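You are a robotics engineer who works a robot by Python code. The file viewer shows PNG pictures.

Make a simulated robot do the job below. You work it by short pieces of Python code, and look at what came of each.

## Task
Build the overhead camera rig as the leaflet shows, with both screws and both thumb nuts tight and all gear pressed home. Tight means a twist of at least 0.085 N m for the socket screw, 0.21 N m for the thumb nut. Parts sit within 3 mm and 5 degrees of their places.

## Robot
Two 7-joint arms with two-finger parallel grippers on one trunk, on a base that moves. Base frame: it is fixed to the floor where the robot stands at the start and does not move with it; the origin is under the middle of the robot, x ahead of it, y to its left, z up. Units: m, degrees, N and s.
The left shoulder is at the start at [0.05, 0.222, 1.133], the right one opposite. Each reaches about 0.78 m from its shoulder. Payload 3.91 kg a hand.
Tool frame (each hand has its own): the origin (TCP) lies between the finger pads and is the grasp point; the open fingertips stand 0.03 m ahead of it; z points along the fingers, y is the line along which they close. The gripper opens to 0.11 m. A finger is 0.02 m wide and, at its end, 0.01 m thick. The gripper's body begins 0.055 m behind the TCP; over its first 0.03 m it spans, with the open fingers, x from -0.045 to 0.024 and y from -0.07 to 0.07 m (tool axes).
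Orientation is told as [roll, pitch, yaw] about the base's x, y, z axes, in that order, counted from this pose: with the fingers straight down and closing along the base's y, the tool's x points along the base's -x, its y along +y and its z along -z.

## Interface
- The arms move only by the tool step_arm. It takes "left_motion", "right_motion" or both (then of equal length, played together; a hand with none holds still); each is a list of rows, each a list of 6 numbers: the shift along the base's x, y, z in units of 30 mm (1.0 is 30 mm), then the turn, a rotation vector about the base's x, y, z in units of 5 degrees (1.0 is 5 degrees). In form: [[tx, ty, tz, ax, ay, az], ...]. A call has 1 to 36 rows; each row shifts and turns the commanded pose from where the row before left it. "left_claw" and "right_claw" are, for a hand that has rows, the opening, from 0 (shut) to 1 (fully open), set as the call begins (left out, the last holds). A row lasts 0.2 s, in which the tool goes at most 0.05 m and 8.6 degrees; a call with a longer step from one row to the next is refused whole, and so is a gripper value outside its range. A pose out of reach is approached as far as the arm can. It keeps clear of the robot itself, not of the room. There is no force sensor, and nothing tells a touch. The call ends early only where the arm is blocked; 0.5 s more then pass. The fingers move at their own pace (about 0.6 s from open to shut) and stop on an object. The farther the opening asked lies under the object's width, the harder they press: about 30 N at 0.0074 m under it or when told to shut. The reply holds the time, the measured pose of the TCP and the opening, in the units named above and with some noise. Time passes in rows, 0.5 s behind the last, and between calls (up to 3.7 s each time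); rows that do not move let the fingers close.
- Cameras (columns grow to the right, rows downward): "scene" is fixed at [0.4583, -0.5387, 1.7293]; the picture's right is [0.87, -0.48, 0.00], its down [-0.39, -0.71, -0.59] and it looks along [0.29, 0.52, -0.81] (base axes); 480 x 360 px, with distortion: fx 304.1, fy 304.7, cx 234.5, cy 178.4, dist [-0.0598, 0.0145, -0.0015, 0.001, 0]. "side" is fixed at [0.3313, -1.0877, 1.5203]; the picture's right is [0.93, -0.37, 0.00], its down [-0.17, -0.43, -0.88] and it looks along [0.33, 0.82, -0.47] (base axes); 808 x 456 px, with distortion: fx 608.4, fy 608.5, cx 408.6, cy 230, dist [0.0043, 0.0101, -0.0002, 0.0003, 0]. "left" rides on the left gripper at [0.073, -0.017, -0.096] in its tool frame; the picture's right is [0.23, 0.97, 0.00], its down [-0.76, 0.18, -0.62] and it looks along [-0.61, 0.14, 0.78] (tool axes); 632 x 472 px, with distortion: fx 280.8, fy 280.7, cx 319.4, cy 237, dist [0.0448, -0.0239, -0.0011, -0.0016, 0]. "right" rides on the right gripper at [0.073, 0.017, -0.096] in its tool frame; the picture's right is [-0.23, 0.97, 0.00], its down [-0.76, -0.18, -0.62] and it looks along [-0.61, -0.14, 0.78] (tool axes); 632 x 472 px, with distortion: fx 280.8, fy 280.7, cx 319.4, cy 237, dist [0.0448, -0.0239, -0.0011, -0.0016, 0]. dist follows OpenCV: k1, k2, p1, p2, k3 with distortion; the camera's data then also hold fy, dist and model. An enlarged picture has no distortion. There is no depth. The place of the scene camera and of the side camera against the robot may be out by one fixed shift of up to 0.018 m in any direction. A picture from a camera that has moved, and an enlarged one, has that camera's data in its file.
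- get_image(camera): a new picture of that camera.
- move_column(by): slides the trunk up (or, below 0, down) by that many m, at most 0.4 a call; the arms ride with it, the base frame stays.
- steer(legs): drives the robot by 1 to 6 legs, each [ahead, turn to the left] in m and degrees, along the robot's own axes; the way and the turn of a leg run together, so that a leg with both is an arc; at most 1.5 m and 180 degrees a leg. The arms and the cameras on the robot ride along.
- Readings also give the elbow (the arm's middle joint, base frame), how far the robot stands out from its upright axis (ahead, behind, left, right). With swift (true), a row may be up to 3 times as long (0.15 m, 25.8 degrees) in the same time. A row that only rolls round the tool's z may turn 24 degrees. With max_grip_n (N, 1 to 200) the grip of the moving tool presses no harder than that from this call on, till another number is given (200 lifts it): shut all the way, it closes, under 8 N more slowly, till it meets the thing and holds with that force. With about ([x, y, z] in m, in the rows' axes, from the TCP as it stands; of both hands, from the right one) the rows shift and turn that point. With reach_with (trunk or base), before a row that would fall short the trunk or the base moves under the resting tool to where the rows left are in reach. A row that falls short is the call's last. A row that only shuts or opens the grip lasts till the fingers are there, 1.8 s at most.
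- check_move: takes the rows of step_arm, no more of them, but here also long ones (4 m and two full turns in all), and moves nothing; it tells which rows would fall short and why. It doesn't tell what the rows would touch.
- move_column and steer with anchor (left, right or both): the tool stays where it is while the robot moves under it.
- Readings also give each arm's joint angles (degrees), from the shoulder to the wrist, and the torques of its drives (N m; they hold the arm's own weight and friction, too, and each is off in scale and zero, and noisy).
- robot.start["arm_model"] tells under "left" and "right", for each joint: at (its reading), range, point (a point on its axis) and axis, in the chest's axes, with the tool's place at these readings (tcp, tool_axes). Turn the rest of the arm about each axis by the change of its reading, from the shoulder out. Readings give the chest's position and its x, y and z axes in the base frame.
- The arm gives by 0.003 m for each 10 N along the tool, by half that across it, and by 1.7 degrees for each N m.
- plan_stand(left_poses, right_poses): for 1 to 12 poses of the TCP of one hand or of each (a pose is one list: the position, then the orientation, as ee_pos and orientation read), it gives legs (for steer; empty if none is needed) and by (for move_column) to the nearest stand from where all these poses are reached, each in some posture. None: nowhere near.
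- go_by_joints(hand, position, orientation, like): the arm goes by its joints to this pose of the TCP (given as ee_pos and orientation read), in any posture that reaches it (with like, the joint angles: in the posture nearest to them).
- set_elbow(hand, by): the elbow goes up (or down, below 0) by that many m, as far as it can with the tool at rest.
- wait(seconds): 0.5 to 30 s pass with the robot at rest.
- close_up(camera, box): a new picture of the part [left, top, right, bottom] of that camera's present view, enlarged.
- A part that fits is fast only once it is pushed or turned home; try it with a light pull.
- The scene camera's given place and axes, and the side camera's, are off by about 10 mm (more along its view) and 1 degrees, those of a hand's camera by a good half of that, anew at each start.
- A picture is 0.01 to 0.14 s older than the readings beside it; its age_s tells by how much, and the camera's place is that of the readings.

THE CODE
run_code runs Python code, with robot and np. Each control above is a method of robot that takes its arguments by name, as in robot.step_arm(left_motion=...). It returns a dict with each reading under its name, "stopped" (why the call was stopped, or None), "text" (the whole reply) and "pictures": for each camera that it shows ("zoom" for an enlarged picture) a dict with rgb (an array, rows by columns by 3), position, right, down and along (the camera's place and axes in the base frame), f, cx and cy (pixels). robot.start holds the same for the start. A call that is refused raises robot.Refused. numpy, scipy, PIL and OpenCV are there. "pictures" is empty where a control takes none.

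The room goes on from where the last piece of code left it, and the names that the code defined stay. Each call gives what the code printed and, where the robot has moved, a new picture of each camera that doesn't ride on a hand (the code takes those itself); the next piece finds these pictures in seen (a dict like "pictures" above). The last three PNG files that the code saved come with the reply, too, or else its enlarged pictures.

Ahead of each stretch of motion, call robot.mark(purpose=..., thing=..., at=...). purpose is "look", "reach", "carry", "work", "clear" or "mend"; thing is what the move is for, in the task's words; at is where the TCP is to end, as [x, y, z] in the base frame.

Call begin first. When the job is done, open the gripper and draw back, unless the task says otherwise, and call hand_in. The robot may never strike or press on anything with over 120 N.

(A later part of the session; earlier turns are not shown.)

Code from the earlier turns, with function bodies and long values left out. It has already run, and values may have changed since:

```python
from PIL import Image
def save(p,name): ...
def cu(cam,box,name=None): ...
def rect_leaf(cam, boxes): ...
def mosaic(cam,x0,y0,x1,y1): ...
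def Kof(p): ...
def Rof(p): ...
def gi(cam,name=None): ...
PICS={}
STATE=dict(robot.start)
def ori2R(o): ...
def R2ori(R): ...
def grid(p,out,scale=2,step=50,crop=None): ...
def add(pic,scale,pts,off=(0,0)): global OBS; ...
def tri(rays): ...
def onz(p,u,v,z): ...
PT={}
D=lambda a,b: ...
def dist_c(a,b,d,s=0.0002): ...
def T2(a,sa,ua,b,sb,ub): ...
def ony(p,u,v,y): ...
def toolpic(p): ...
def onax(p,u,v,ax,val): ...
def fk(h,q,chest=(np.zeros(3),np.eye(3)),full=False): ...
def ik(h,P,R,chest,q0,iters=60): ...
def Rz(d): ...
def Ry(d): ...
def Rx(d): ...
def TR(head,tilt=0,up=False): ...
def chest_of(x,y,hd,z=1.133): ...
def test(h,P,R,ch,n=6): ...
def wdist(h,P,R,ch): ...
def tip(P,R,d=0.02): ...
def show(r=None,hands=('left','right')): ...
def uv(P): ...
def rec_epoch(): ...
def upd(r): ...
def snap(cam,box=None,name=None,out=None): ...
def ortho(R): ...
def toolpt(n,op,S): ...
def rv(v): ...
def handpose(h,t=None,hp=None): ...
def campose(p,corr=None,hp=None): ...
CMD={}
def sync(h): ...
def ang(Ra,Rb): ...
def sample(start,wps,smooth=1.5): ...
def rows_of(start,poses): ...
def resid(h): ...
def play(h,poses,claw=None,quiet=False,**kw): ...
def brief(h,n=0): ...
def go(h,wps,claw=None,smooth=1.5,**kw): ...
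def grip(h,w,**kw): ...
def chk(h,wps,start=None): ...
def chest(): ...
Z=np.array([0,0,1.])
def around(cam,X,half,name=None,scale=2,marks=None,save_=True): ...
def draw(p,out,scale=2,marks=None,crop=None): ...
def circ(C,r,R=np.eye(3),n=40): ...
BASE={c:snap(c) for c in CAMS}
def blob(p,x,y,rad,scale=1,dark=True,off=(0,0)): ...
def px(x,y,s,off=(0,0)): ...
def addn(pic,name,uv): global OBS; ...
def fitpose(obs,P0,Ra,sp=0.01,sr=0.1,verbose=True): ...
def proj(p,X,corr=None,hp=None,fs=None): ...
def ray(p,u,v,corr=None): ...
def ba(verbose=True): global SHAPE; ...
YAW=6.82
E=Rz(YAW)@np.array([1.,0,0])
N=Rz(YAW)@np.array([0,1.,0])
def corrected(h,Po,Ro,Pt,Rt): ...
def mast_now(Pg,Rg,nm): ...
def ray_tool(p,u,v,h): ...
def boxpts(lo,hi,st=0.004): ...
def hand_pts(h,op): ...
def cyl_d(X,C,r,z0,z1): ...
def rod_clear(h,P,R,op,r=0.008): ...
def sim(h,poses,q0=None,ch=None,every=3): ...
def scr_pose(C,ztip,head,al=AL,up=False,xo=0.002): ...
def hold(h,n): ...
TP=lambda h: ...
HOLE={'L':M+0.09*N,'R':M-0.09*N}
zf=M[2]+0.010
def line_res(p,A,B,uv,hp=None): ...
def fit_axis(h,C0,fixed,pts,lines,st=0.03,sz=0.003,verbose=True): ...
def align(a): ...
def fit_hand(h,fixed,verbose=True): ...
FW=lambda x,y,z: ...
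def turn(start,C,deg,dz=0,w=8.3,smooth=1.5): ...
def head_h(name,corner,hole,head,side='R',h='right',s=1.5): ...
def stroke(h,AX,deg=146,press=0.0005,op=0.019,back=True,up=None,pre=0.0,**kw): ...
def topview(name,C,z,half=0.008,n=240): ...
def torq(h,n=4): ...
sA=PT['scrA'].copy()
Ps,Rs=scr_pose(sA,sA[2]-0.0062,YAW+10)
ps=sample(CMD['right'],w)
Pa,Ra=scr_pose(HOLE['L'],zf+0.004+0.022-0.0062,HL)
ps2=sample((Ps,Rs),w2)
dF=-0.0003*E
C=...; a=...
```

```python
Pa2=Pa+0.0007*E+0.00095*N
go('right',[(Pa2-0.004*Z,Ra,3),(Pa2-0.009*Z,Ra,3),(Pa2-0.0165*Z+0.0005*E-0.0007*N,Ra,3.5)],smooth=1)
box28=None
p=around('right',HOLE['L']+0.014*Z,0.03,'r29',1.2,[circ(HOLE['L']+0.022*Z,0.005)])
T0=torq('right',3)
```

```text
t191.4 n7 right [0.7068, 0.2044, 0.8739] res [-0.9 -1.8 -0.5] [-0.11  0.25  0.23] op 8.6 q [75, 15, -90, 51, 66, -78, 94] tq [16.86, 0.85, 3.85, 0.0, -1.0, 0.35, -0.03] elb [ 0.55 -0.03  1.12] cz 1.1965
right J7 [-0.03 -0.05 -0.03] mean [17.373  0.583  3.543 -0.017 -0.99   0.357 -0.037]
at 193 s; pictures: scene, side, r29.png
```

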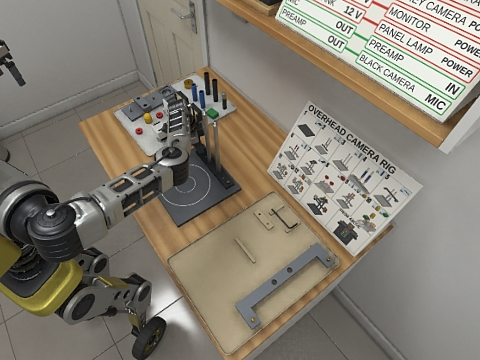

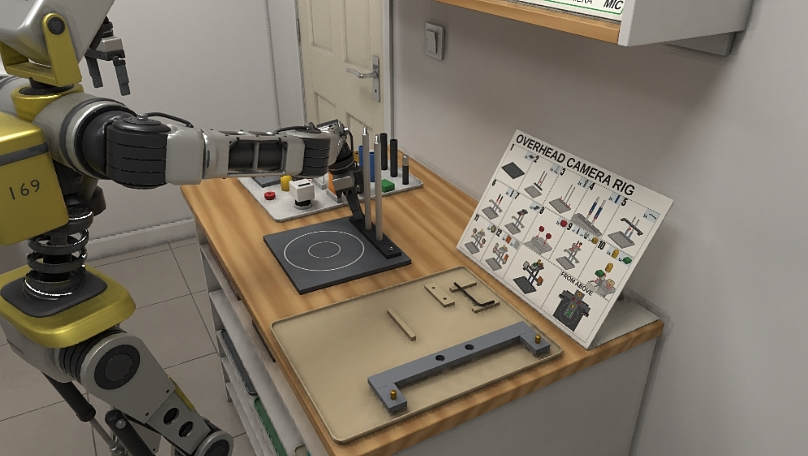

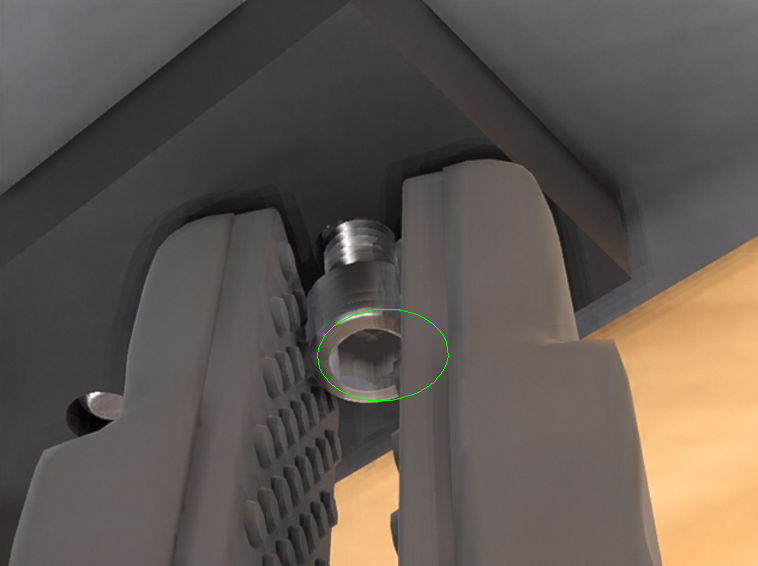

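```python
def force(h,T,Tref):
    p,Rt,pts,axs=fk(h,STATE[h+'_joint angles'],chest(),True);J=np.cross(axs,p+0.025*Rt[:,2]-pts);s=np.array([.5,.5,.35,.3,.15,.15,.04])
    F=np.linalg.lstsq(J/s[:,None],(np.array(T)-Tref)/s,rcond=None)[0];print('force of the hand',np.round(F,1));return F
robot.mark(purpose='work',thing='socket screw (second)',at=(CMD['right'][0]-0.002*Z).tolist())
boxs=[285,140,375,208]
q=dict(BASE['right'],t=STATE['t']);c=proj(q,HOLE['L']+0.02*Z);boxs=[c[0]-53,c[1]-40,c[0]+53,c[1]+40]
a0=snap('right',boxs)
P,R=CMD['right']
go('right',[(P-0.0095*Z,R,2.5)],smooth=1)
a1=snap('right',boxs);T1=torq('right',3);force('right',T1,T0);a2=snap('right',boxs)
Image.fromarray(np.hstack([a['rgb'][:,130:500] for a in(a0,a1,a2)])).save('a.png')
```

```text
t193.9 n5 right [0.7067, 0.2045, 0.8739] res [-1.  -1.7  9. ] [-0.16 -0.15 -0.05] op 8.5 q [75, 14, -90, 51, 66, -78, 94] tq [8.01, 1.58, 1.7, -0.09, -0.12, 0.64, -0.05] elb [ 0.55 -0.03  1.12] cz 1.1969
right J7 [ 0.01 -0.01  0.  ] mean [ 9.07   0.683  1.487 -0.307 -0.013  0.617  0.   ]
force of the hand [ -0.1   1.  -14.8]
at 195 s; pictures: scene, side, a.png
```

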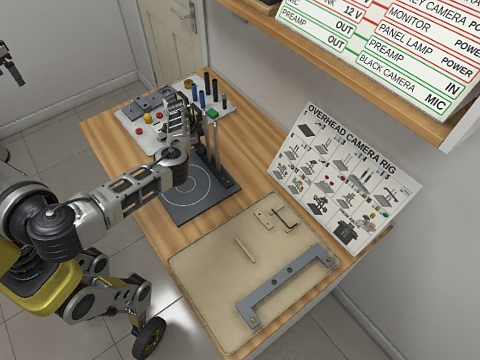

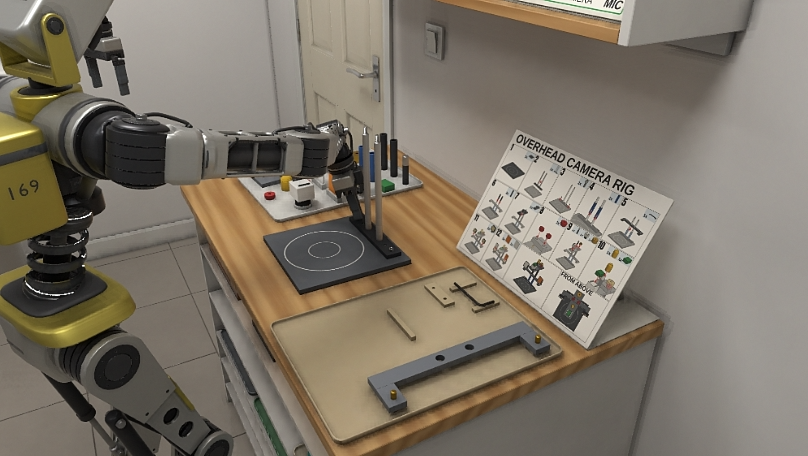

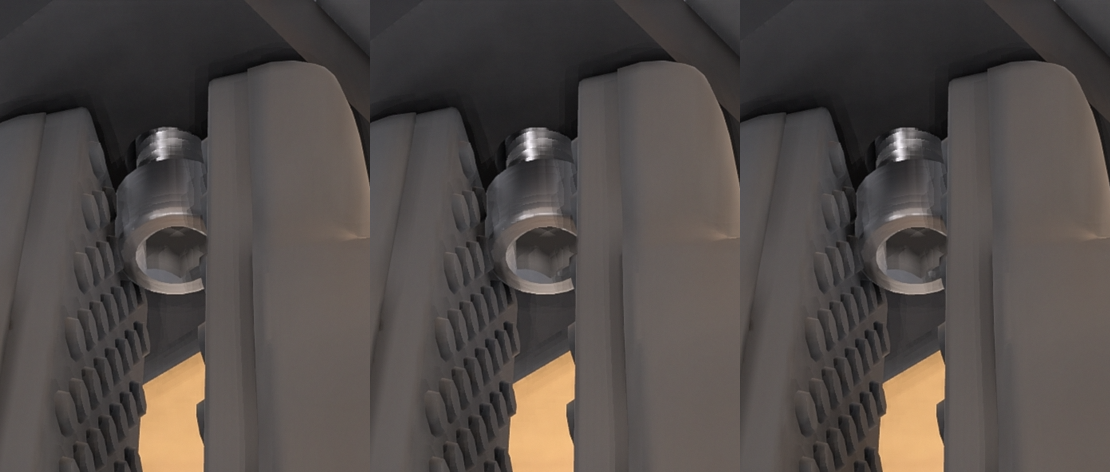

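```python
go('right',[(P-0.0175*Z,R,2.5)],smooth=1)
a1=snap('right',boxs);T1=torq('right',2);force('right',T1,T0);a2=snap('right',boxs)
Image.fromarray(np.hstack([a['rgb'][:,130:500] for a in(a0,a1,a2)])).save('a.png')
```

```text
t196.6 n5 right [0.7066, 0.2045, 0.8738] res [-1.1 -1.7 16.9] [-0.01 -0.31  0.01] op 8.5 q [75, 14, -90, 50, 66, -78, 93] tq [0.98, -1.24, -0.04, -1.22, 0.53, 1.34, -0.03] elb [ 0.55 -0.03  1.12] cz 1.1973
right J7 [ 0.02 -0.03] mean [ 1.485 -0.405 -0.35  -0.545  0.68   1.305 -0.005]
force of the hand [  1.2   3.9 -29.7]
at 198 s; pictures: scene, side, a.png
```

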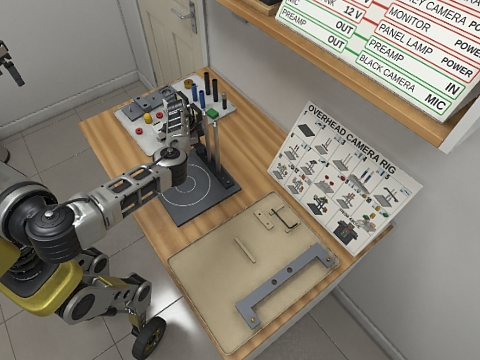

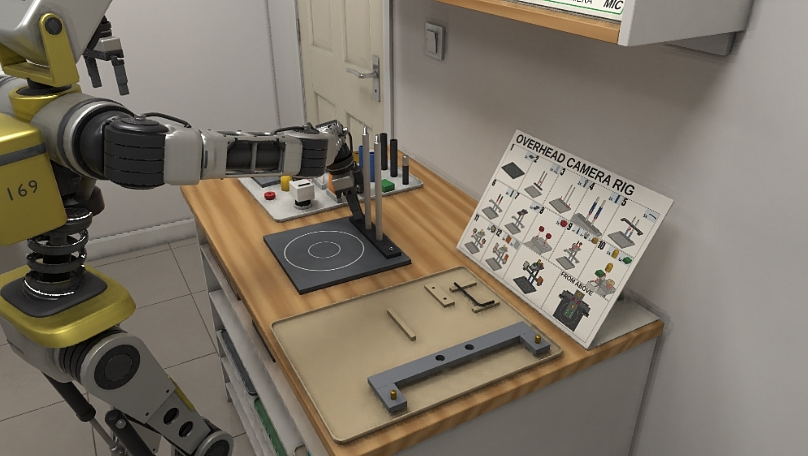

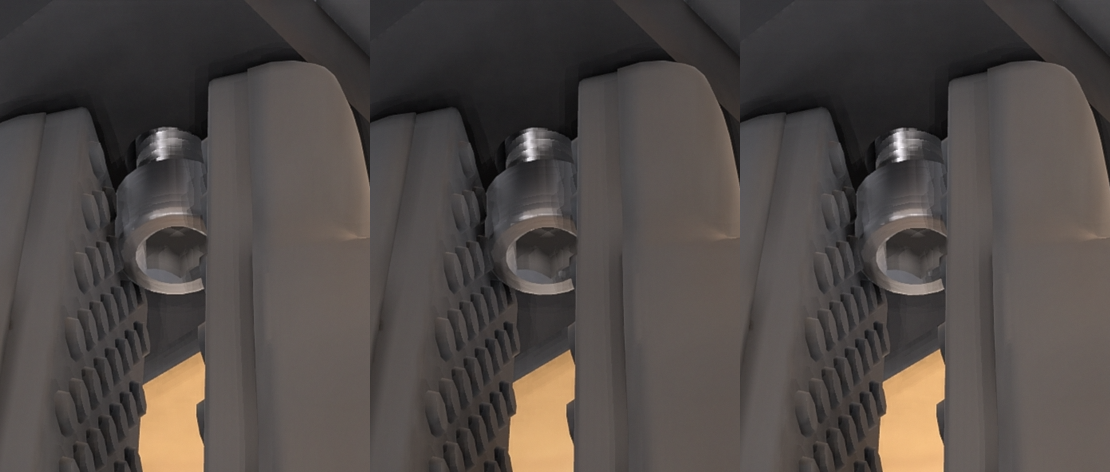

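```python
go('right',[(P+0.0002*Z,R,6)],smooth=1,quiet=True)
play('right',[CMD['right'],(P+0.0015*Z,R),(P+0.003*Z+0.0004*E,R)],claw=0.015)
b0=snap('right',boxs)
grip('right',0.0)
a0=snap('right',boxs);T0=np.array(STATE['right_joint torques']);P,R=CMD['right']
go('right',[(P-0.017*Z,R,3.5)],smooth=1)
T1=torq('right',2);force('right',T1,T0);a2=snap('right',boxs)
Image.fromarray(np.hstack([a['rgb'][:,130:500] for a in(b0,a0,a2)])).save('a.png')
```

```text
t199.9 n3 right [0.7079, 0.2055, 0.8753] res [-0.2 -0.7 -2.1] [ 0.09 -0.03  0.21] op 14.7 q [76, 15, -91, 52, 67, -78, 94] tq [17.22, 0.35, 3.77, 0.46, -0.19, -0.07, -0.02] elb [ 0.55 -0.04  1.13] cz 1.1989
t200.5 n1 right [0.7079, 0.2055, 0.8756] res [-0.2 -0.7 -1.8] [ 0.09 -0.03  0.21] op 8.4 q [76, 15, -91, 52, 67, -78, 94] tq [17.07, 0.42, 3.69, 0.79, -0.24, -0.03, -0.05] elb [ 0.55 -0.04  1.13] cz 1.1989
t201.9 n6 right [0.7076, 0.2054, 0.8731] res [-0.5 -0.8 12.7] [-0.05 -0.41  0.11] op 8.4 q [75, 14, -91, 50, 66, -77, 93] tq [3.94, -1.44, 0.69, 0.09, 0.97, 1.05, -0.08] elb [ 0.55 -0.04  1.12] cz 1.1997
right J7 [-0.01 -0.03] mean [ 4.27  -1.135  0.505  0.255  1.03   0.985 -0.02 ]
force of the hand [  1.9   4.3 -24.9]
at 203 s; pictures: scene, side, a.png
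```

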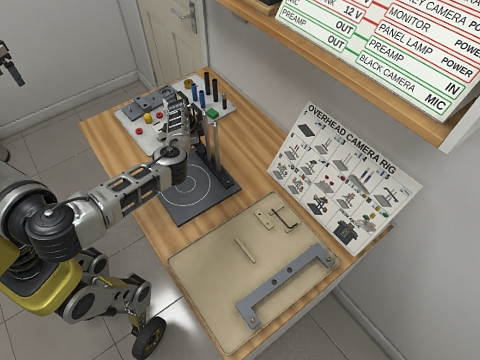

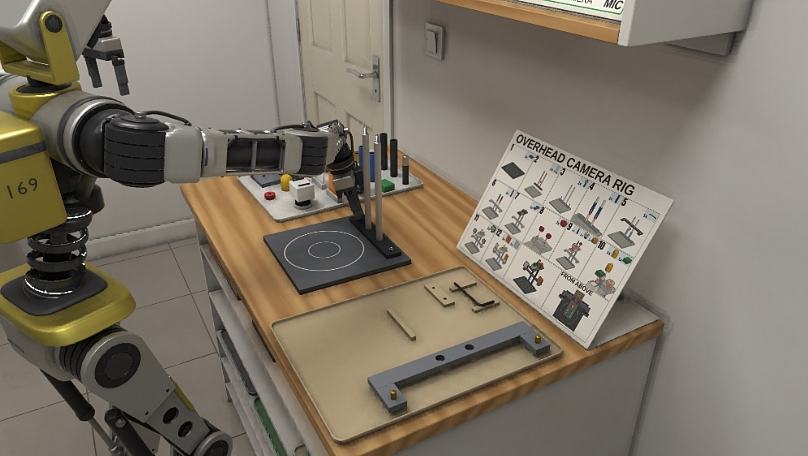

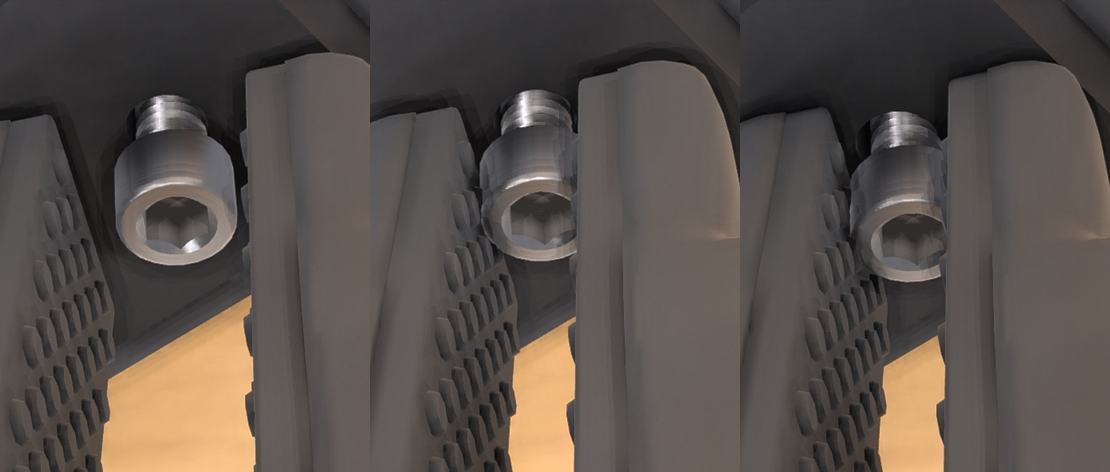

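```python
c0,Rc0=chest()
Ppark=c0*[1,1,0]+Rc0@np.array([0.37,-0.17,0])+1.04*Z;Rpark=TR(YAW+10,10)
robot.mark(purpose='clear',thing='socket screw (second)',at=Ppark.tolist())
go('right',[(P-0.0015*Z,R,7)],smooth=1,quiet=True)
w=[(P+0.012*Z,R,8),(P+0.04*Z-0.03*E+0.012*N,R,22),(FW(-0.13,0.05,0.13),TR(YAW-10,12),40),(Ppark,Rpark,40)]
ps=sample(CMD['right'],w);print([round(rod_clear('right',*p,0.02)*1000) for p in ps]);chk('right',w)
play('right',hold('right',1)+ps,claw=0.02)
p=around('side',HOLE['L']+0.015*Z,0.05,'si30',save_=False)
c=proj(p,HOLE['L']+0.014*Z);draw(p,'si30.png',5,[HOLE['L']+0.022*Z,HOLE['L']+0.010*Z],crop=(int(c[0])-70,int(c[1])-45,int(c[0])+70,int(c[1])+45))
```

```text
[15, 15, 22, 31, 36, 48, 70, 93, 115, 138, 155, 162]
every row is in reach
t207.3 n13 right [0.5161, 0.0739, 1.0417] res [-1.2 -0.8  0.5] [ 0.25 -0.13 -0.08] op 20.6 q [89, 50, -82, 128, 83, -96, 93] tq [10.93, 0.29, 4.37, 0.07, -0.02, -0.1, -0.11] elb [ 0.57 -0.21  1.2 ] cz 1.1985
at 207 s; pictures: scene, side, si30.png
```

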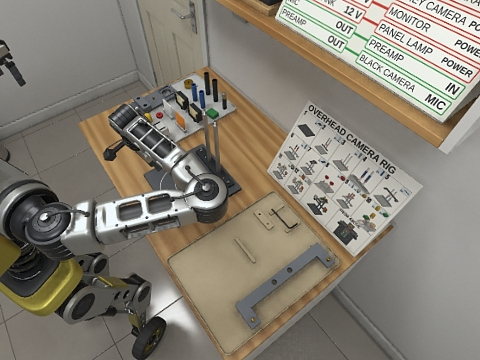

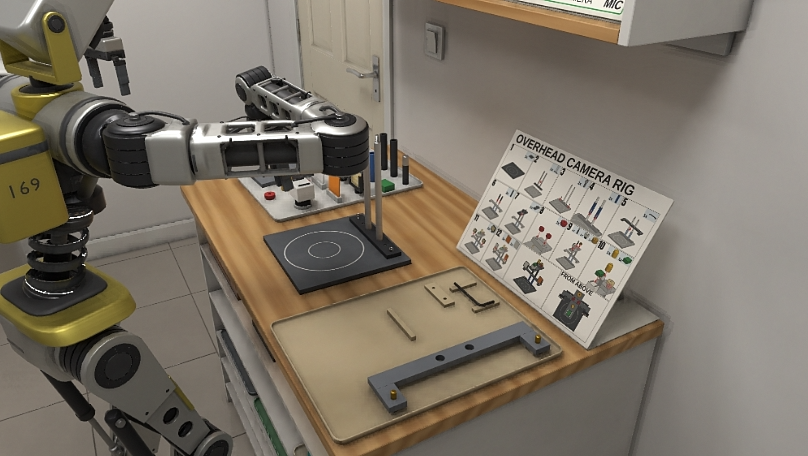

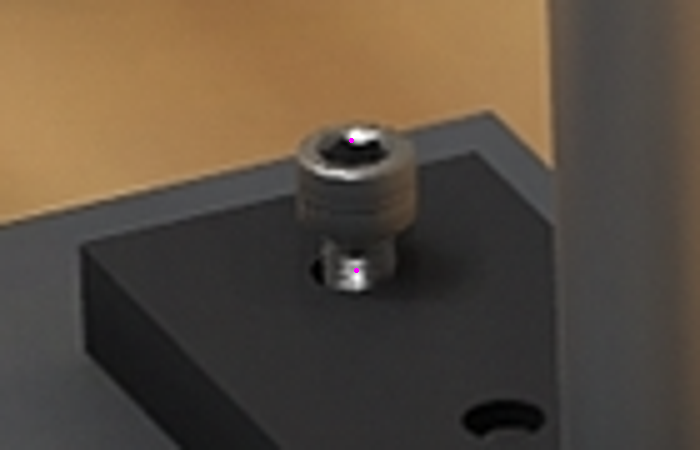

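```python
robot.mark(purpose='reach',thing='socket screw (turn the left shoulder toward the rig)',at=[0.56,0.39,1.14])
r=upd(robot.steer(legs=[[0,-42]]));print(r['stopped'],r['robot x, y, heading'],r['left_ee_pos'])
if not r['stopped']:
    r=upd(robot.steer(legs=[[0,-38]],anchor='left'))
show();sync('left');sync('right')
p=snap('left',[0,0,632,472],'l31');draw(p,'l31.png',2.4,[PT[k] for k in PT if k[:2] not in('f_','m_')],crop=(0,0,632,330))
```

```text
None [0.1154, 0.0184, -9.5] [0.5634, 0.3917, 1.1365]
t 211.8 stopped None base [0.1193, 0.0202, -15.3] chest [0.1171, 0.0203, 1.2]
left [0.5632, 0.3914, 1.1365] [0.0, -0.2, -9.3] open 0.1098 q [14.2, 103.9, -1.5, 101.6, 106.1, -99.5, 16.9] tq [4.86, 9.65, 5.12, -1.17, 0.03, -0.01, 0.0] elb [0.3019, 0.4976, 1.2725]
right [0.4262, -0.2398, 1.0401] [0.3, -10.1, -31.5] open 0.0206 q [88.2, 49.9, -82.0, 128.3, 83.1, -96.3, 93.7] tq [10.16, 1.16, 4.33, -0.34, -0.13, -0.01, -0.06] elb [0.2537, -0.4696, 1.1943]
at 212 s; pictures: scene, side, l31.png
```

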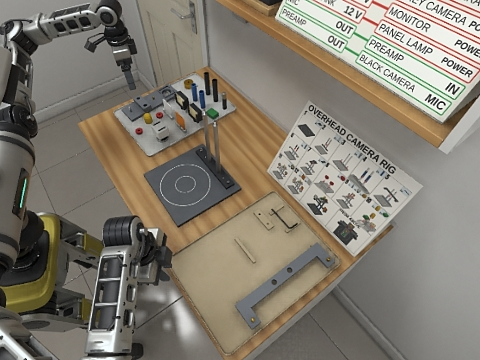

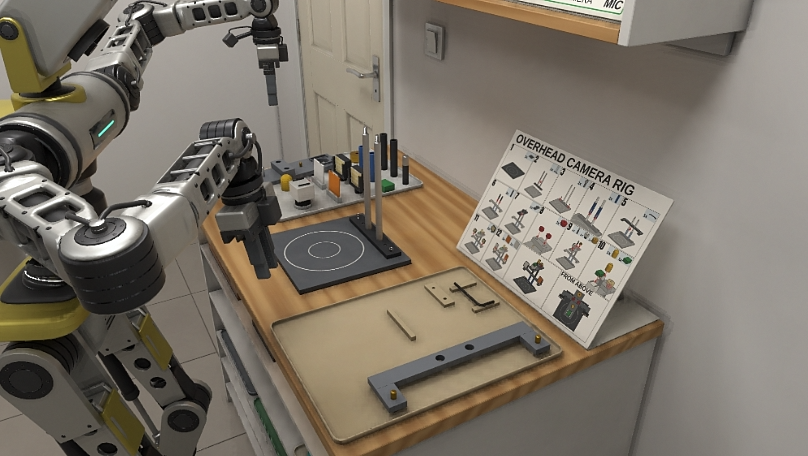

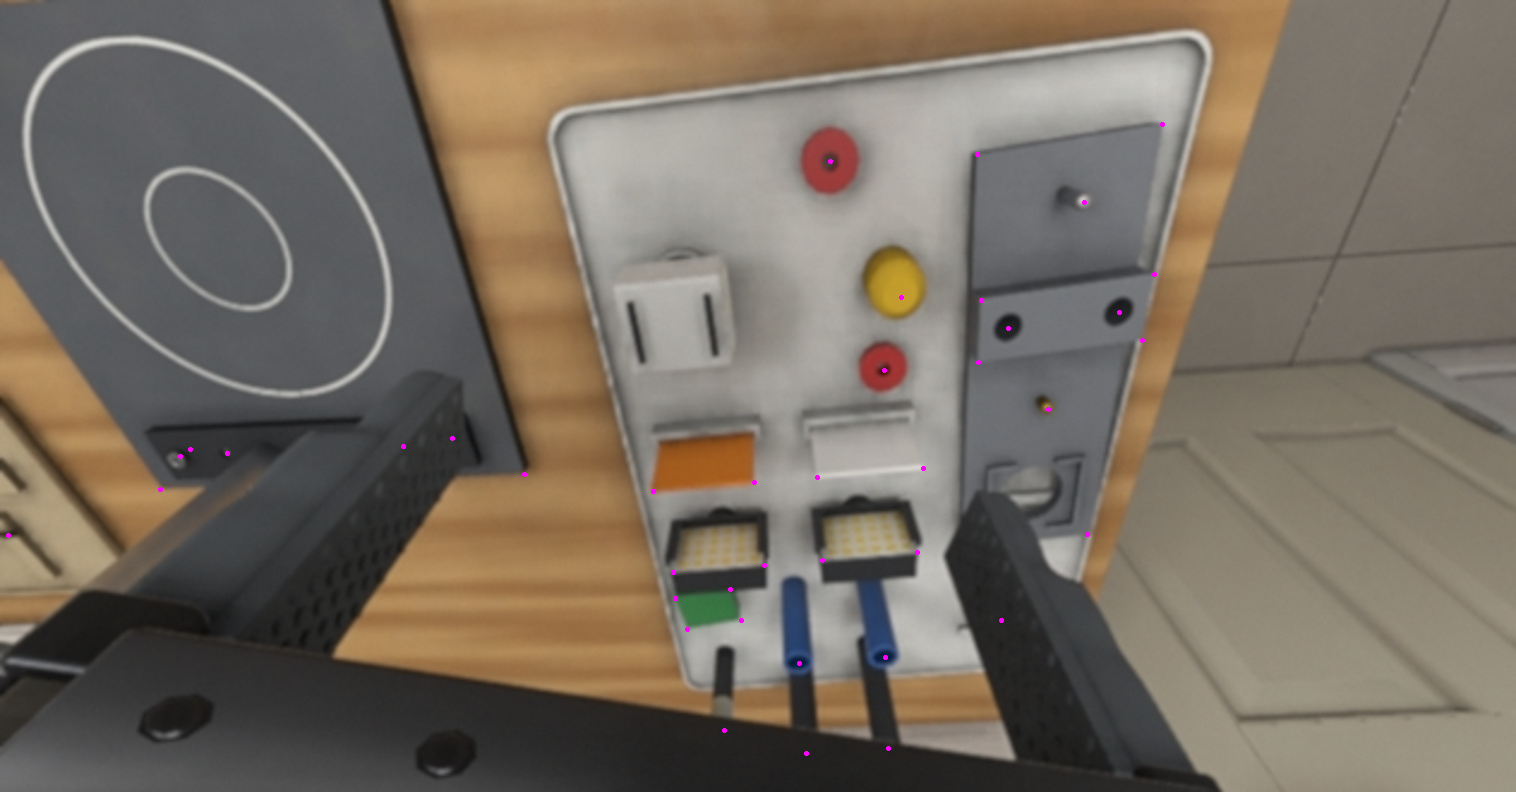

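```python
print(r['text'][:700]);print(r.keys())
p=snap('left',[200,20,520,300],'l31b');draw(p,'l31b.png',2.2)
around('side',handpose('left')[0]+0.03*Z,0.1,'si31',1.5,TP('left'))
```

```text
t: 211.8
left_ee_pos: [0.5632, 0.3914, 1.1365]
left_orientation: [0.0, -0.2, -9.3]
left_opening: 0.1098
left_joint angles: [14.2, 103.9, -1.5, 101.6, 106.1, -99.5, 16.9]
left_joint torques: [4.86, 9.65, 5.12, -1.17, 0.03, -0.01, 0.0]
left_elbow: [0.3019, 0.4976, 1.2725]
right_ee_pos: [0.4262, -0.2398, 1.0401]
right_orientation: [0.3, -10.1, -31.5]
right_opening: 0.0206
right_joint angles: [88.2, 49.9, -82.0, 128.3, 83.1, -96.3, 93.7]
right_joint torques: [10.16, 1.16, 4.33, -0.34, -0.13, -0.01, -0.06]
right_elbow: [0.2537, -0.4696, 1.1943]
trunk travel left (down, up): [-0.442, 0.04]
robot x, y, heading: [0.1193, 0.0202, -15.3]
stands out: [0.403, 0.293, 0.572, 0.499]
chest position: [0.1171
dict_keys(['stopped', 'text', 't', 'left_ee_pos', 'left_orientation', 'left_opening', 'left_joint angles', 'left_joint torques', 'left_elbow', 'right_ee_pos', 'right_orientation', 'right_opening', 'right_joint angles', 'right_joint torques', 'right_elbow', 'trunk travel left (down, up)', 'robot x, y, heading', 'stands out', 'chest position', 'chest axes', 'cut short', 'pictures'])
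at 212 s; pictures: l31b.png, si31.png
```

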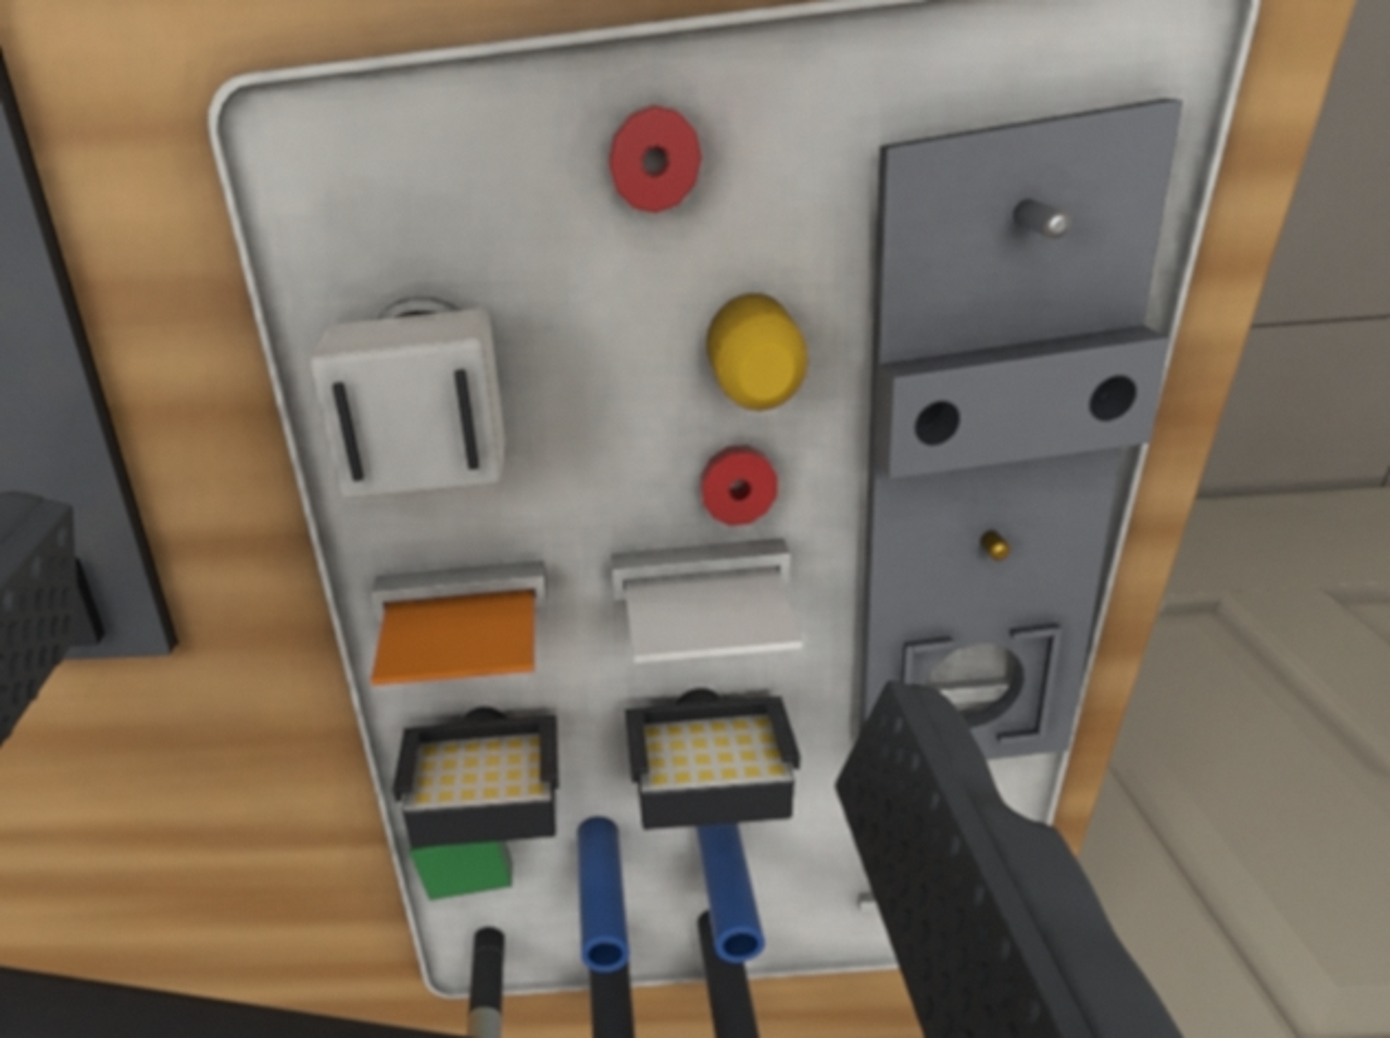

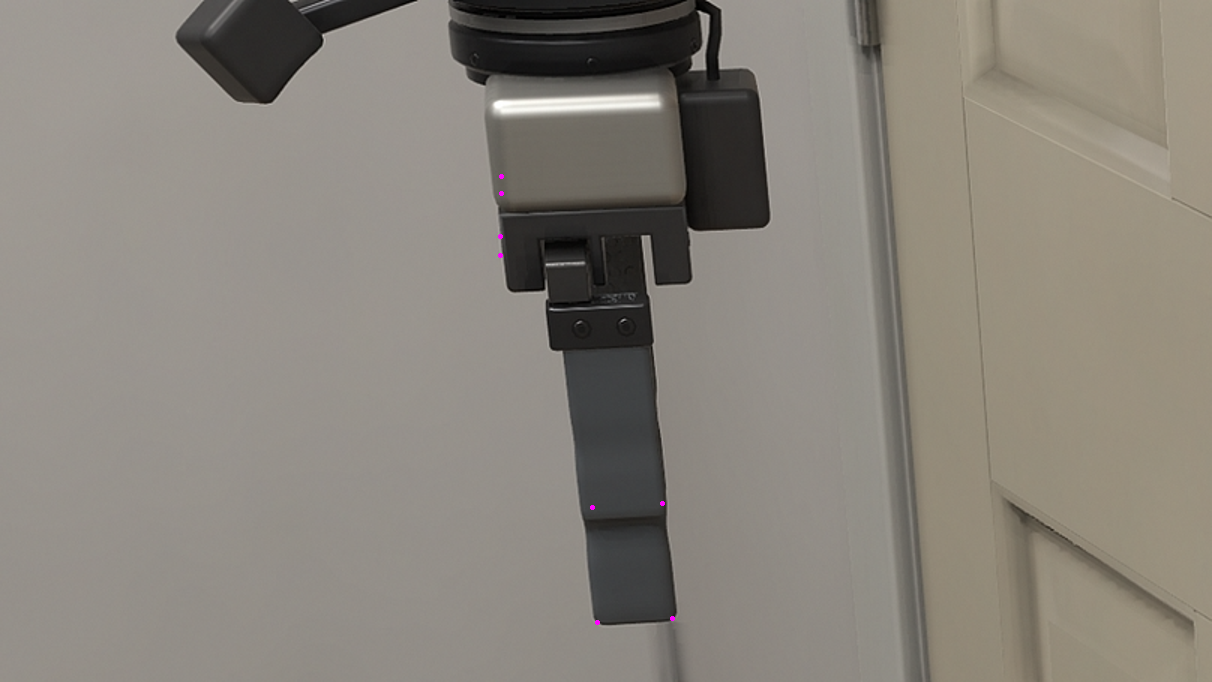

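```python
print(r['cut short'])
add('l31b',2.2,dict(nutA=(655,160),nutB=(739.5,489),hd_hR=(937.5,423),hd_hL=(1113,398),wpin=(1056,223),mpin=(999,549),hd_NR=(886,148),hd_NL=(1181,101),bluA=(740,943),bluB=(604.5,953),pFL=(170,654),bat_FR=(429,897),of_R=(373,683),of_L=(535,669),wf_R=(635,659),wf_L=(802,646),hd_bNR=(891,376),hd_bFR=(892,477)))
ba()
M=(PT['hL']+PT['hR'])/2;print(M)
```

```text
leg 1
scene [ -0.5 -10.5  -0.5] [-0.66 -0.47 -0.18] f% [ 0.47 -0.05] sd [1.2 1.4 2.9] [0.29 0.35]
side [ 4.3 -9.8  1.3] [-0.47 -0.31 -0.34] f% [-0.11  0.16] sd [1.  0.9 2.7] [0.21 0.36]
left [ 7.   0.4 -2.8] [-0.04  0.44 -0.1 ] f% [-0.19 -0.33] sd [0.1 0.4 0.5] [0.19 0.19]
right [3.6 1.6 6.4] [ 0.05 -0.26 -0.16] f% [-0.39  0.01] sd [0.1 0.3 0.4] [0.13 0.13]
shape [ 23.6  46.1  25.3 -64.    9.7   1.   29.8] hL [0.712  0.2038 0.8316] sd [0.38 0.37 0.52] cost 275
l1 1.26 (left:A- 3.3); r3 0.79 (right:B- 1.9); r9b 0.97 (keyL 1.8); si_h2 1.30 (left:B+ 2.6); si_hands 1.49 (left:B+ 4.1)
hp {('right', 34.6): [0.56, -0.87, -0.15, -0.02, -0.01, -0.04], ('left', 211.8): [0.02, 0.05, 0.49, 0.01, -0.05, -0.01]}
[0.7227 0.1144 0.8316]
at 212 s; pictures: none, as the robot has not moved
```

```python
H0L=YAW-17
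Ph,Rh=scr_pose(HOLE['L']+0.012*N-0.01*E,zf+0.06,H0L)
q1=np.array(STATE['left_joint angles'])
sol=[]
for j3 in(-90,90):
    for j5 in(-100,100):
        q,e=ik('left',Ph,Rh,chest(),[85,45,j3,80,j5,-80,0]);pts=fk('left',q,chest(),True)[2];print(np.round(q),e,np.round(pts[3],2));sol.append(q)
w=[(Ph,Rh),scr_pose(HOLE['L'],zf+0.005,H0L)]+[scr_pose(HOLE['L'],zf+0.005,H0L-a) for a in(36,73,110,146)]
chk('left',w)
q=sim('left',sample(CMD['left'],w),every=4)
```

```text
[  89.   22. -144.    5. -161.  -92.  -28.] 0.271756906279978 [0.52 0.25 1.18]
[ 83.  61. -97.  93.  76. -66.  41.] 1.8528789138567876e-05 [0.44 0.42 1.18]
[110. -18. 135.  93. -94. -45. -66.] 7.500399383637135e-07 [0.47 0.07 1.28]
[  31.   14.    8.   93.   11. -111.   -3.] 2.8369077780341956e-08 [0.4  0.25 0.96]
left hand would fall short: row 2, 3, 4, 5, 6 (row 2: joint 1, 2 at its end (1 is at the shoulder); short by 0.005 m and 0.0 degrees; another posture of the arm reaches the last pose; with reach_with the robot looks for a place from which the rows are in reach)
0 [ 11. 104.   0. 103. 105. -97.  18.] err 0.0 elb [0.3  0.5  1.27] wr [0.57 0.38 1.32]
4 [-28. 115.  18. 104. 105. -66.  28.] err 0.0 elb [0.37 0.46 1.3 ] wr [0.6  0.31 1.23]
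8 [-57. 132.  27.  95. 101. -42.  40.] err 0.0 elb [0.46 0.38 1.3 ] wr [0.64 0.24 1.13]
10 [-63. 144.  17.  90. 109. -25.  40.] err 10.8 elb [0.49 0.33 1.29] wr [0.65 0.22 1.08]
11 [-63. 144.  16.  91. 111. -22.  34.] err 20.4 elb [0.49 0.33 1.29] wr [0.64 0.23 1.07]
12 [-63. 144.  15.  90. 115. -21.  24.] err 47.7 elb [0.49 0.33 1.29] wr [0.65 0.24 1.07]
13 [-63. 144.  14.  89. 126. -20.   6.] err 19.6 elb [0.49 0.33 1.29] wr [0.65 0.24 1.07]
14 [-63. 144.  13.  88. 133. -21.  -9.] err 20.0 elb [0.49 0.33 1.29] wr [0.65 0.24 1.07]
15 [-63. 144.  13.  87. 141. -21. -23.] err 21.0 elb [0.49 0.33 1.29] wr [0.65 0.25 1.07]
16 [-63. 144.  12.  87. 147. -22. -36.] err 22.6 elb [0.49 0.33 1.29] wr [0.66 0.25 1.07]
17 [-63. 144.  12.  86. 152. -24. -48.] err 24.8 elb [0.49 0.33 1.29] wr [0.66 0.26 1.08]
18 [-63. 144.  11.  84. 161. -25. -64.] err 27.9 elb [0.49 0.33 1.29] wr [0.66 0.27 1.08]
19 [-63. 144.  11.  84. 158. -27. -68.] err 30.3 elb [0.49 0.33 1.29] wr [0.67 0.26 1.08]
20 [-63. 144.  11.  83. 161. -29. -78.] err 33.5 elb [0.49 0.33 1.29] wr [0.67 0.27 1.08]
21 [-63. 144.  11.  82. 161. -31. -85.] err 37.0 elb [0.49 0.33 1.29] wr [0.67 0.27 1.08]
22 [-63. 144.  12.  82. 161. -33. -92.] err 40.6 elb [0.49 0.33 1.29] wr [0.68 0.27 1.08]
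23 [-63. 144.  12.  81. 161. -35. -99.] err 44.4 elb [0.49 0.33 1.29] wr [0.68 0.27 1.09]
24 [ -63.  144.   12.   81.  161.  -37. -107.] err 48.2 elb [0.49 0.33 1.29] wr [0.68 0.27 1.09]
25 [ -63.  144.   12.   80.  161.  -38. -114.] err 52.0 elb [0.49 0.33 1.29] wr [0.68 0.27 1.09]
26 [ -63.  144.   12.   80.  161.  -40. -121.] err 55.9 elb [0.49 0.33 1.29] wr [0.68 0.27 1.09]
27 [ -63.  144.   12.   79.  161.  -41. -128.] err 59.9 elb [0.49 0.33 1.29] wr [0.69 0.27 1.09]
28 [ -63.  144.   12.   79.  161.  -42. -135.] err 63.9 elb [0.49 0.33 1.29] wr [0.69 0.27 1.09]
29 [ -63.  144.   12.   79.  161.  -43. -142.] err 68.0 elb [0.49 0.33 1.29] wr [0.69 0.27 1.09]
30 [ -63.  144.   12.   78.  161.  -44. -149.] err 71.6 elb [0.49 0.33 1.29] wr [0.69 0.27 1.09]
31 [ -63.  144.   12.   78.  161.  -44. -151.] err 73.1 elb [0.49 0.33 1.29] wr [0.69 0.27 1.1 ]
at 212 s; pictures: scene, side
```

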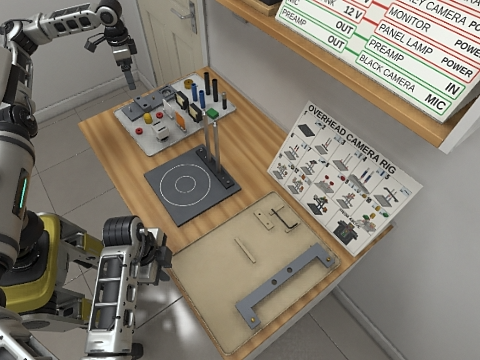

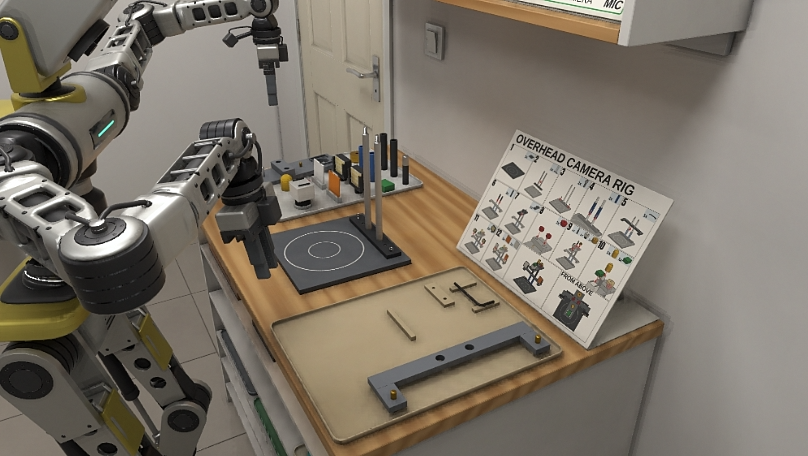

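```python
Ph,Rh=scr_pose(HOLE['L']+0.03*N-0.03*E,zf+0.11,H0L)
q2,e=ik('left',Ph,Rh,chest(),sol[1]);print(np.round(q2),e)
for s in np.linspace(0,1,9):
    P_,R_,pts,_=fk('left',q1+s*(q2-q1),chest(),True);X=hand_pts('left',0.11)@R_.T+P_
    print(np.round(P_,3),np.round(R_[:,2],2),'rod %.0f'%(rod_clear('left',P_,R_,0.11)*1000),'minz %.3f maxx %.3f maxz %.2f'%(X[:,2].min(),X[:,0].max(),X[:,2].max()),np.round(pts[3],2))
q=sim('left',sample((Ph,Rh),w[1:]),q2,every=6)
```

```text
[ 89.  67. -95. 101.  78. -73.  41.] 1.173923086504612e-08
[0.564 0.392 1.138] [ 0. -0. -1.] rod 230 minz 1.108 maxx 0.615 maxz 1.37 [0.3  0.5  1.27]
[0.572 0.396 1.104] [ 0.02 -0.05 -1.  ] rod 221 minz 1.071 maxx 0.619 maxz 1.34 [0.3  0.51 1.25]
[0.583 0.389 1.071] [ 0.04 -0.09 -1.  ] rod 207 minz 1.035 maxx 0.628 maxz 1.31 [0.31 0.51 1.22]
[0.596 0.371 1.042] [ 0.06 -0.12 -0.99] rod 184 minz 1.004 maxx 0.640 maxz 1.28 [0.32 0.5  1.2 ]
[0.612 0.346 1.017] [ 0.08 -0.13 -0.99] rod 155 minz 0.978 maxx 0.654 maxz 1.25 [0.34 0.5  1.19]
[0.627 0.316 0.999] [ 0.11 -0.13 -0.99] rod 122 minz 0.959 maxx 0.669 maxz 1.23 [0.36 0.49 1.18]
[0.643 0.285 0.987] [ 0.14 -0.12 -0.98] rod 90 minz 0.949 maxx 0.683 maxz 1.22 [0.38 0.47 1.18]
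[0.658 0.255 0.981] [ 0.19 -0.09 -0.98] rod 60 minz 0.945 maxx 0.695 maxz 1.21 [0.4  0.46 1.18]
[0.673 0.231 0.981] [ 0.25 -0.05 -0.97] rod 36 minz 0.949 maxx 0.707 maxz 1.21 [0.42 0.44 1.19]
0 [ 87.  66. -95. 100.  78. -71.  41.] err 0.0 elb [0.43 0.44 1.19] wr [0.63 0.24 1.15]
6 [ 77.  56. -98.  83.  81. -56.  14.] err 0.0 elb [0.46 0.4  1.16] wr [0.67 0.23 1.06]
12 [ 76.  54. -95.  73.  98. -61. -45.] err 0.0 elb [0.46 0.39 1.15] wr [0.7  0.26 1.06]
18 [ 75.  46. -92.  57. 104. -74. -96.] err 0.0 elb [0.48 0.36 1.14] wr [0.74 0.25 1.06]
24 [  76.   37.  -94.   45.  102.  -84. -135.] err 0.0 elb [0.5  0.32 1.14] wr [0.76 0.23 1.06]
at 212 s; pictures: none, as the robot has not moved
```

```python
Pw,Rw=scr_pose(HOLE['L'],zf+0.0055,H0L)
robot.mark(purpose='reach',thing='socket screw (second)',at=Pw.tolist())
r=upd(robot.go_by_joints(hand='left',position=Ph.tolist(),orientation=R2ori(Rh).tolist(),like=q2.tolist()))
CMD['left']=(Ph,Rh);print(r['stopped'],r.get('cut short'));brief('left')
w=[(Pw+0.05*Z+0.012*N-0.01*E,Rw,22),(Pw+0.012*Z,Rw,14)]
ps=sample(CMD['left'],w);print([round(rod_clear('left',*p,0.05)*1000) for p in ps])
play('left',ps,claw=0.019)
p=around('left',HOLE['L']+0.016*Z,0.05,'l32',1.8,[circ(HOLE['L']+0.01*Z,0.0033),circ(HOLE['L']+0.021*Z,0.005),FW(-.018,.105,.01),FW(.018,.105,.01),FW(0,.06,.01),PT['pFL']])
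around('side',handpose('left')[0],0.1,'si32',1.5,TP('left'))
```

```text
None None
t215.0 n0 left [0.6737, 0.2324, 0.9815] res [0.8 1.4 0.4] [-0.19  0.03 -0.07] op 109.8 q [85, 67, -90, 101, 77, -74, 41] tq [9.65, 0.95, 5.74, 0.31, -0.12, 0.27, -0.03] elb [0.42 0.44 1.19] cz 1.203
[46, 39, 30, 22, 17, 12, 8, 7]
t216.8 n8 left [0.7047, 0.2041, 0.8885] res [-1.6 -0.7 -0.1] [-0.19  0.03 -0.07] op 19.6 q [75, 57, -92, 88, 72, -64, 41] tq [11.19, 1.53, 5.23, 0.2, -0.17, 0.27, -0.05] elb [0.45 0.4  1.15] cz 1.1944
at 217 s; pictures: scene, side, l32.png, si32.png
```

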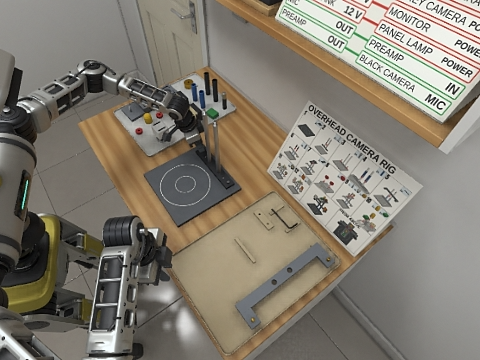

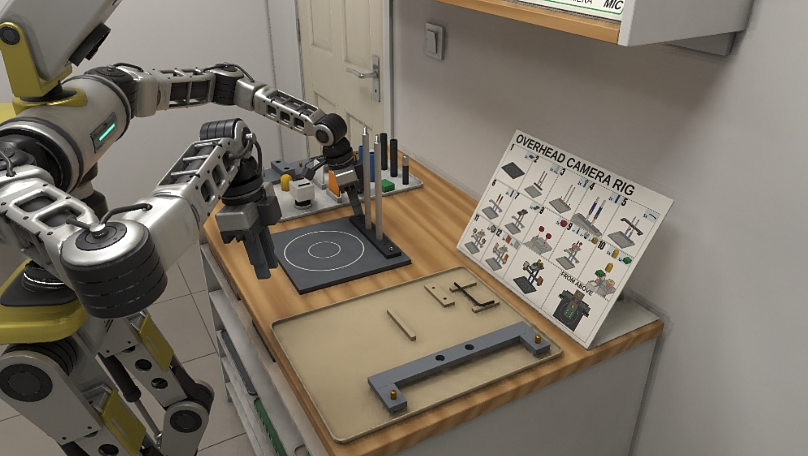

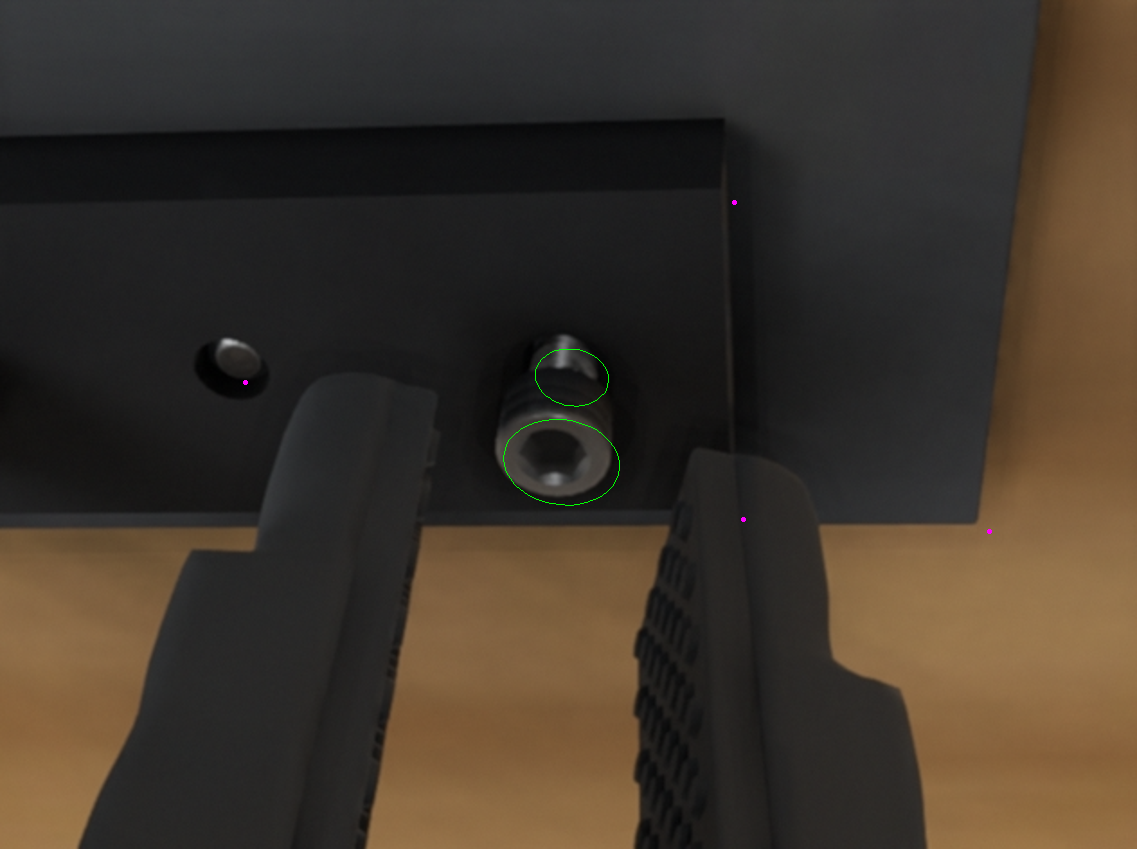

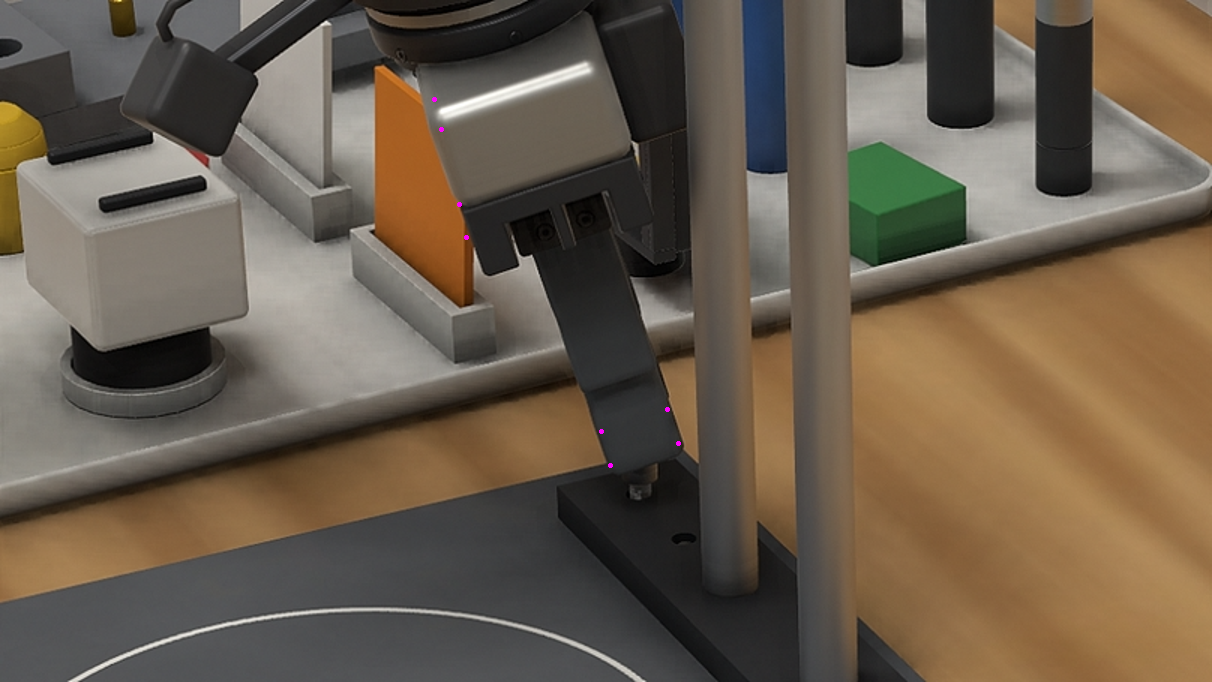

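```python
d=fit_hand('left',[('l32',FW(-.018,.105,.01)+dF,px(723,188,1.8)),('l32',FW(0,.06,.01)+dF,px(232,368,1.8)),('l32',PT['pFL'],px(978,522,1.8))])
add('l32',1.8,dict(pFL=(978,522)))
go('left',[(Pw-d*[1,1,0],Rw,5)],smooth=1)
AXL=HOLE['L']-d*[1,1,0]
robot.mark(purpose='work',thing='socket screw (second)',at=Pw.tolist())
stroke('left',AXL,press=0.0018,up=0.0014)
stroke('left',AXL,press=0.0012,up=0.0008)
def scrL(nm):
    p=around('side',HOLE['L']+0.015*Z,0.05,nm,save_=False)
    c=proj(p,HOLE['L']+0.014*Z);return p
p=around('left',HOLE['L']+0.016*Z,0.035,'l33',1.4)
```

```text
hand-cmd [-1.04  0.39  0.59] res [-1.8 -0.9  1.1  0.6  1.3  0.6]
t218.1 n4 left [0.707, 0.2053, 0.8762] res [-0.3  0.9 -0.4] [-0.19  0.03  0.03] op 19.6 q [74, 56, -92, 86, 72, -62, 40] tq [11.45, 1.28, 5.11, 0.57, -0.24, 0.27, 0.04] elb [0.46 0.4  1.14] cz 1.1944
t223.4 n23 left [0.7166, 0.2055, 0.8761] res [-1.8 -0.3  1.3] [-0.2   0.46 -0.42] op 8.8 q [74, 37, -88, 44, 98, -87, -136] tq [15.49, 2.32, 3.96, -0.27, -0.32, 0.53, 0.04] elb [0.5  0.31 1.13] cz 1.1945
t233.4 n23 left [0.7168, 0.2051, 0.8762] res [-1.6 -0.7  1.2] [-0.26  0.11 -0.37] op 8.7 q [76, 37, -90, 45, 99, -86, -135] tq [15.51, 1.85, 3.46, -0.68, -0.46, 0.22, -0.04] elb [0.5  0.31 1.13] cz 1.194
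at 238 s; pictures: scene, side, l33.png
```

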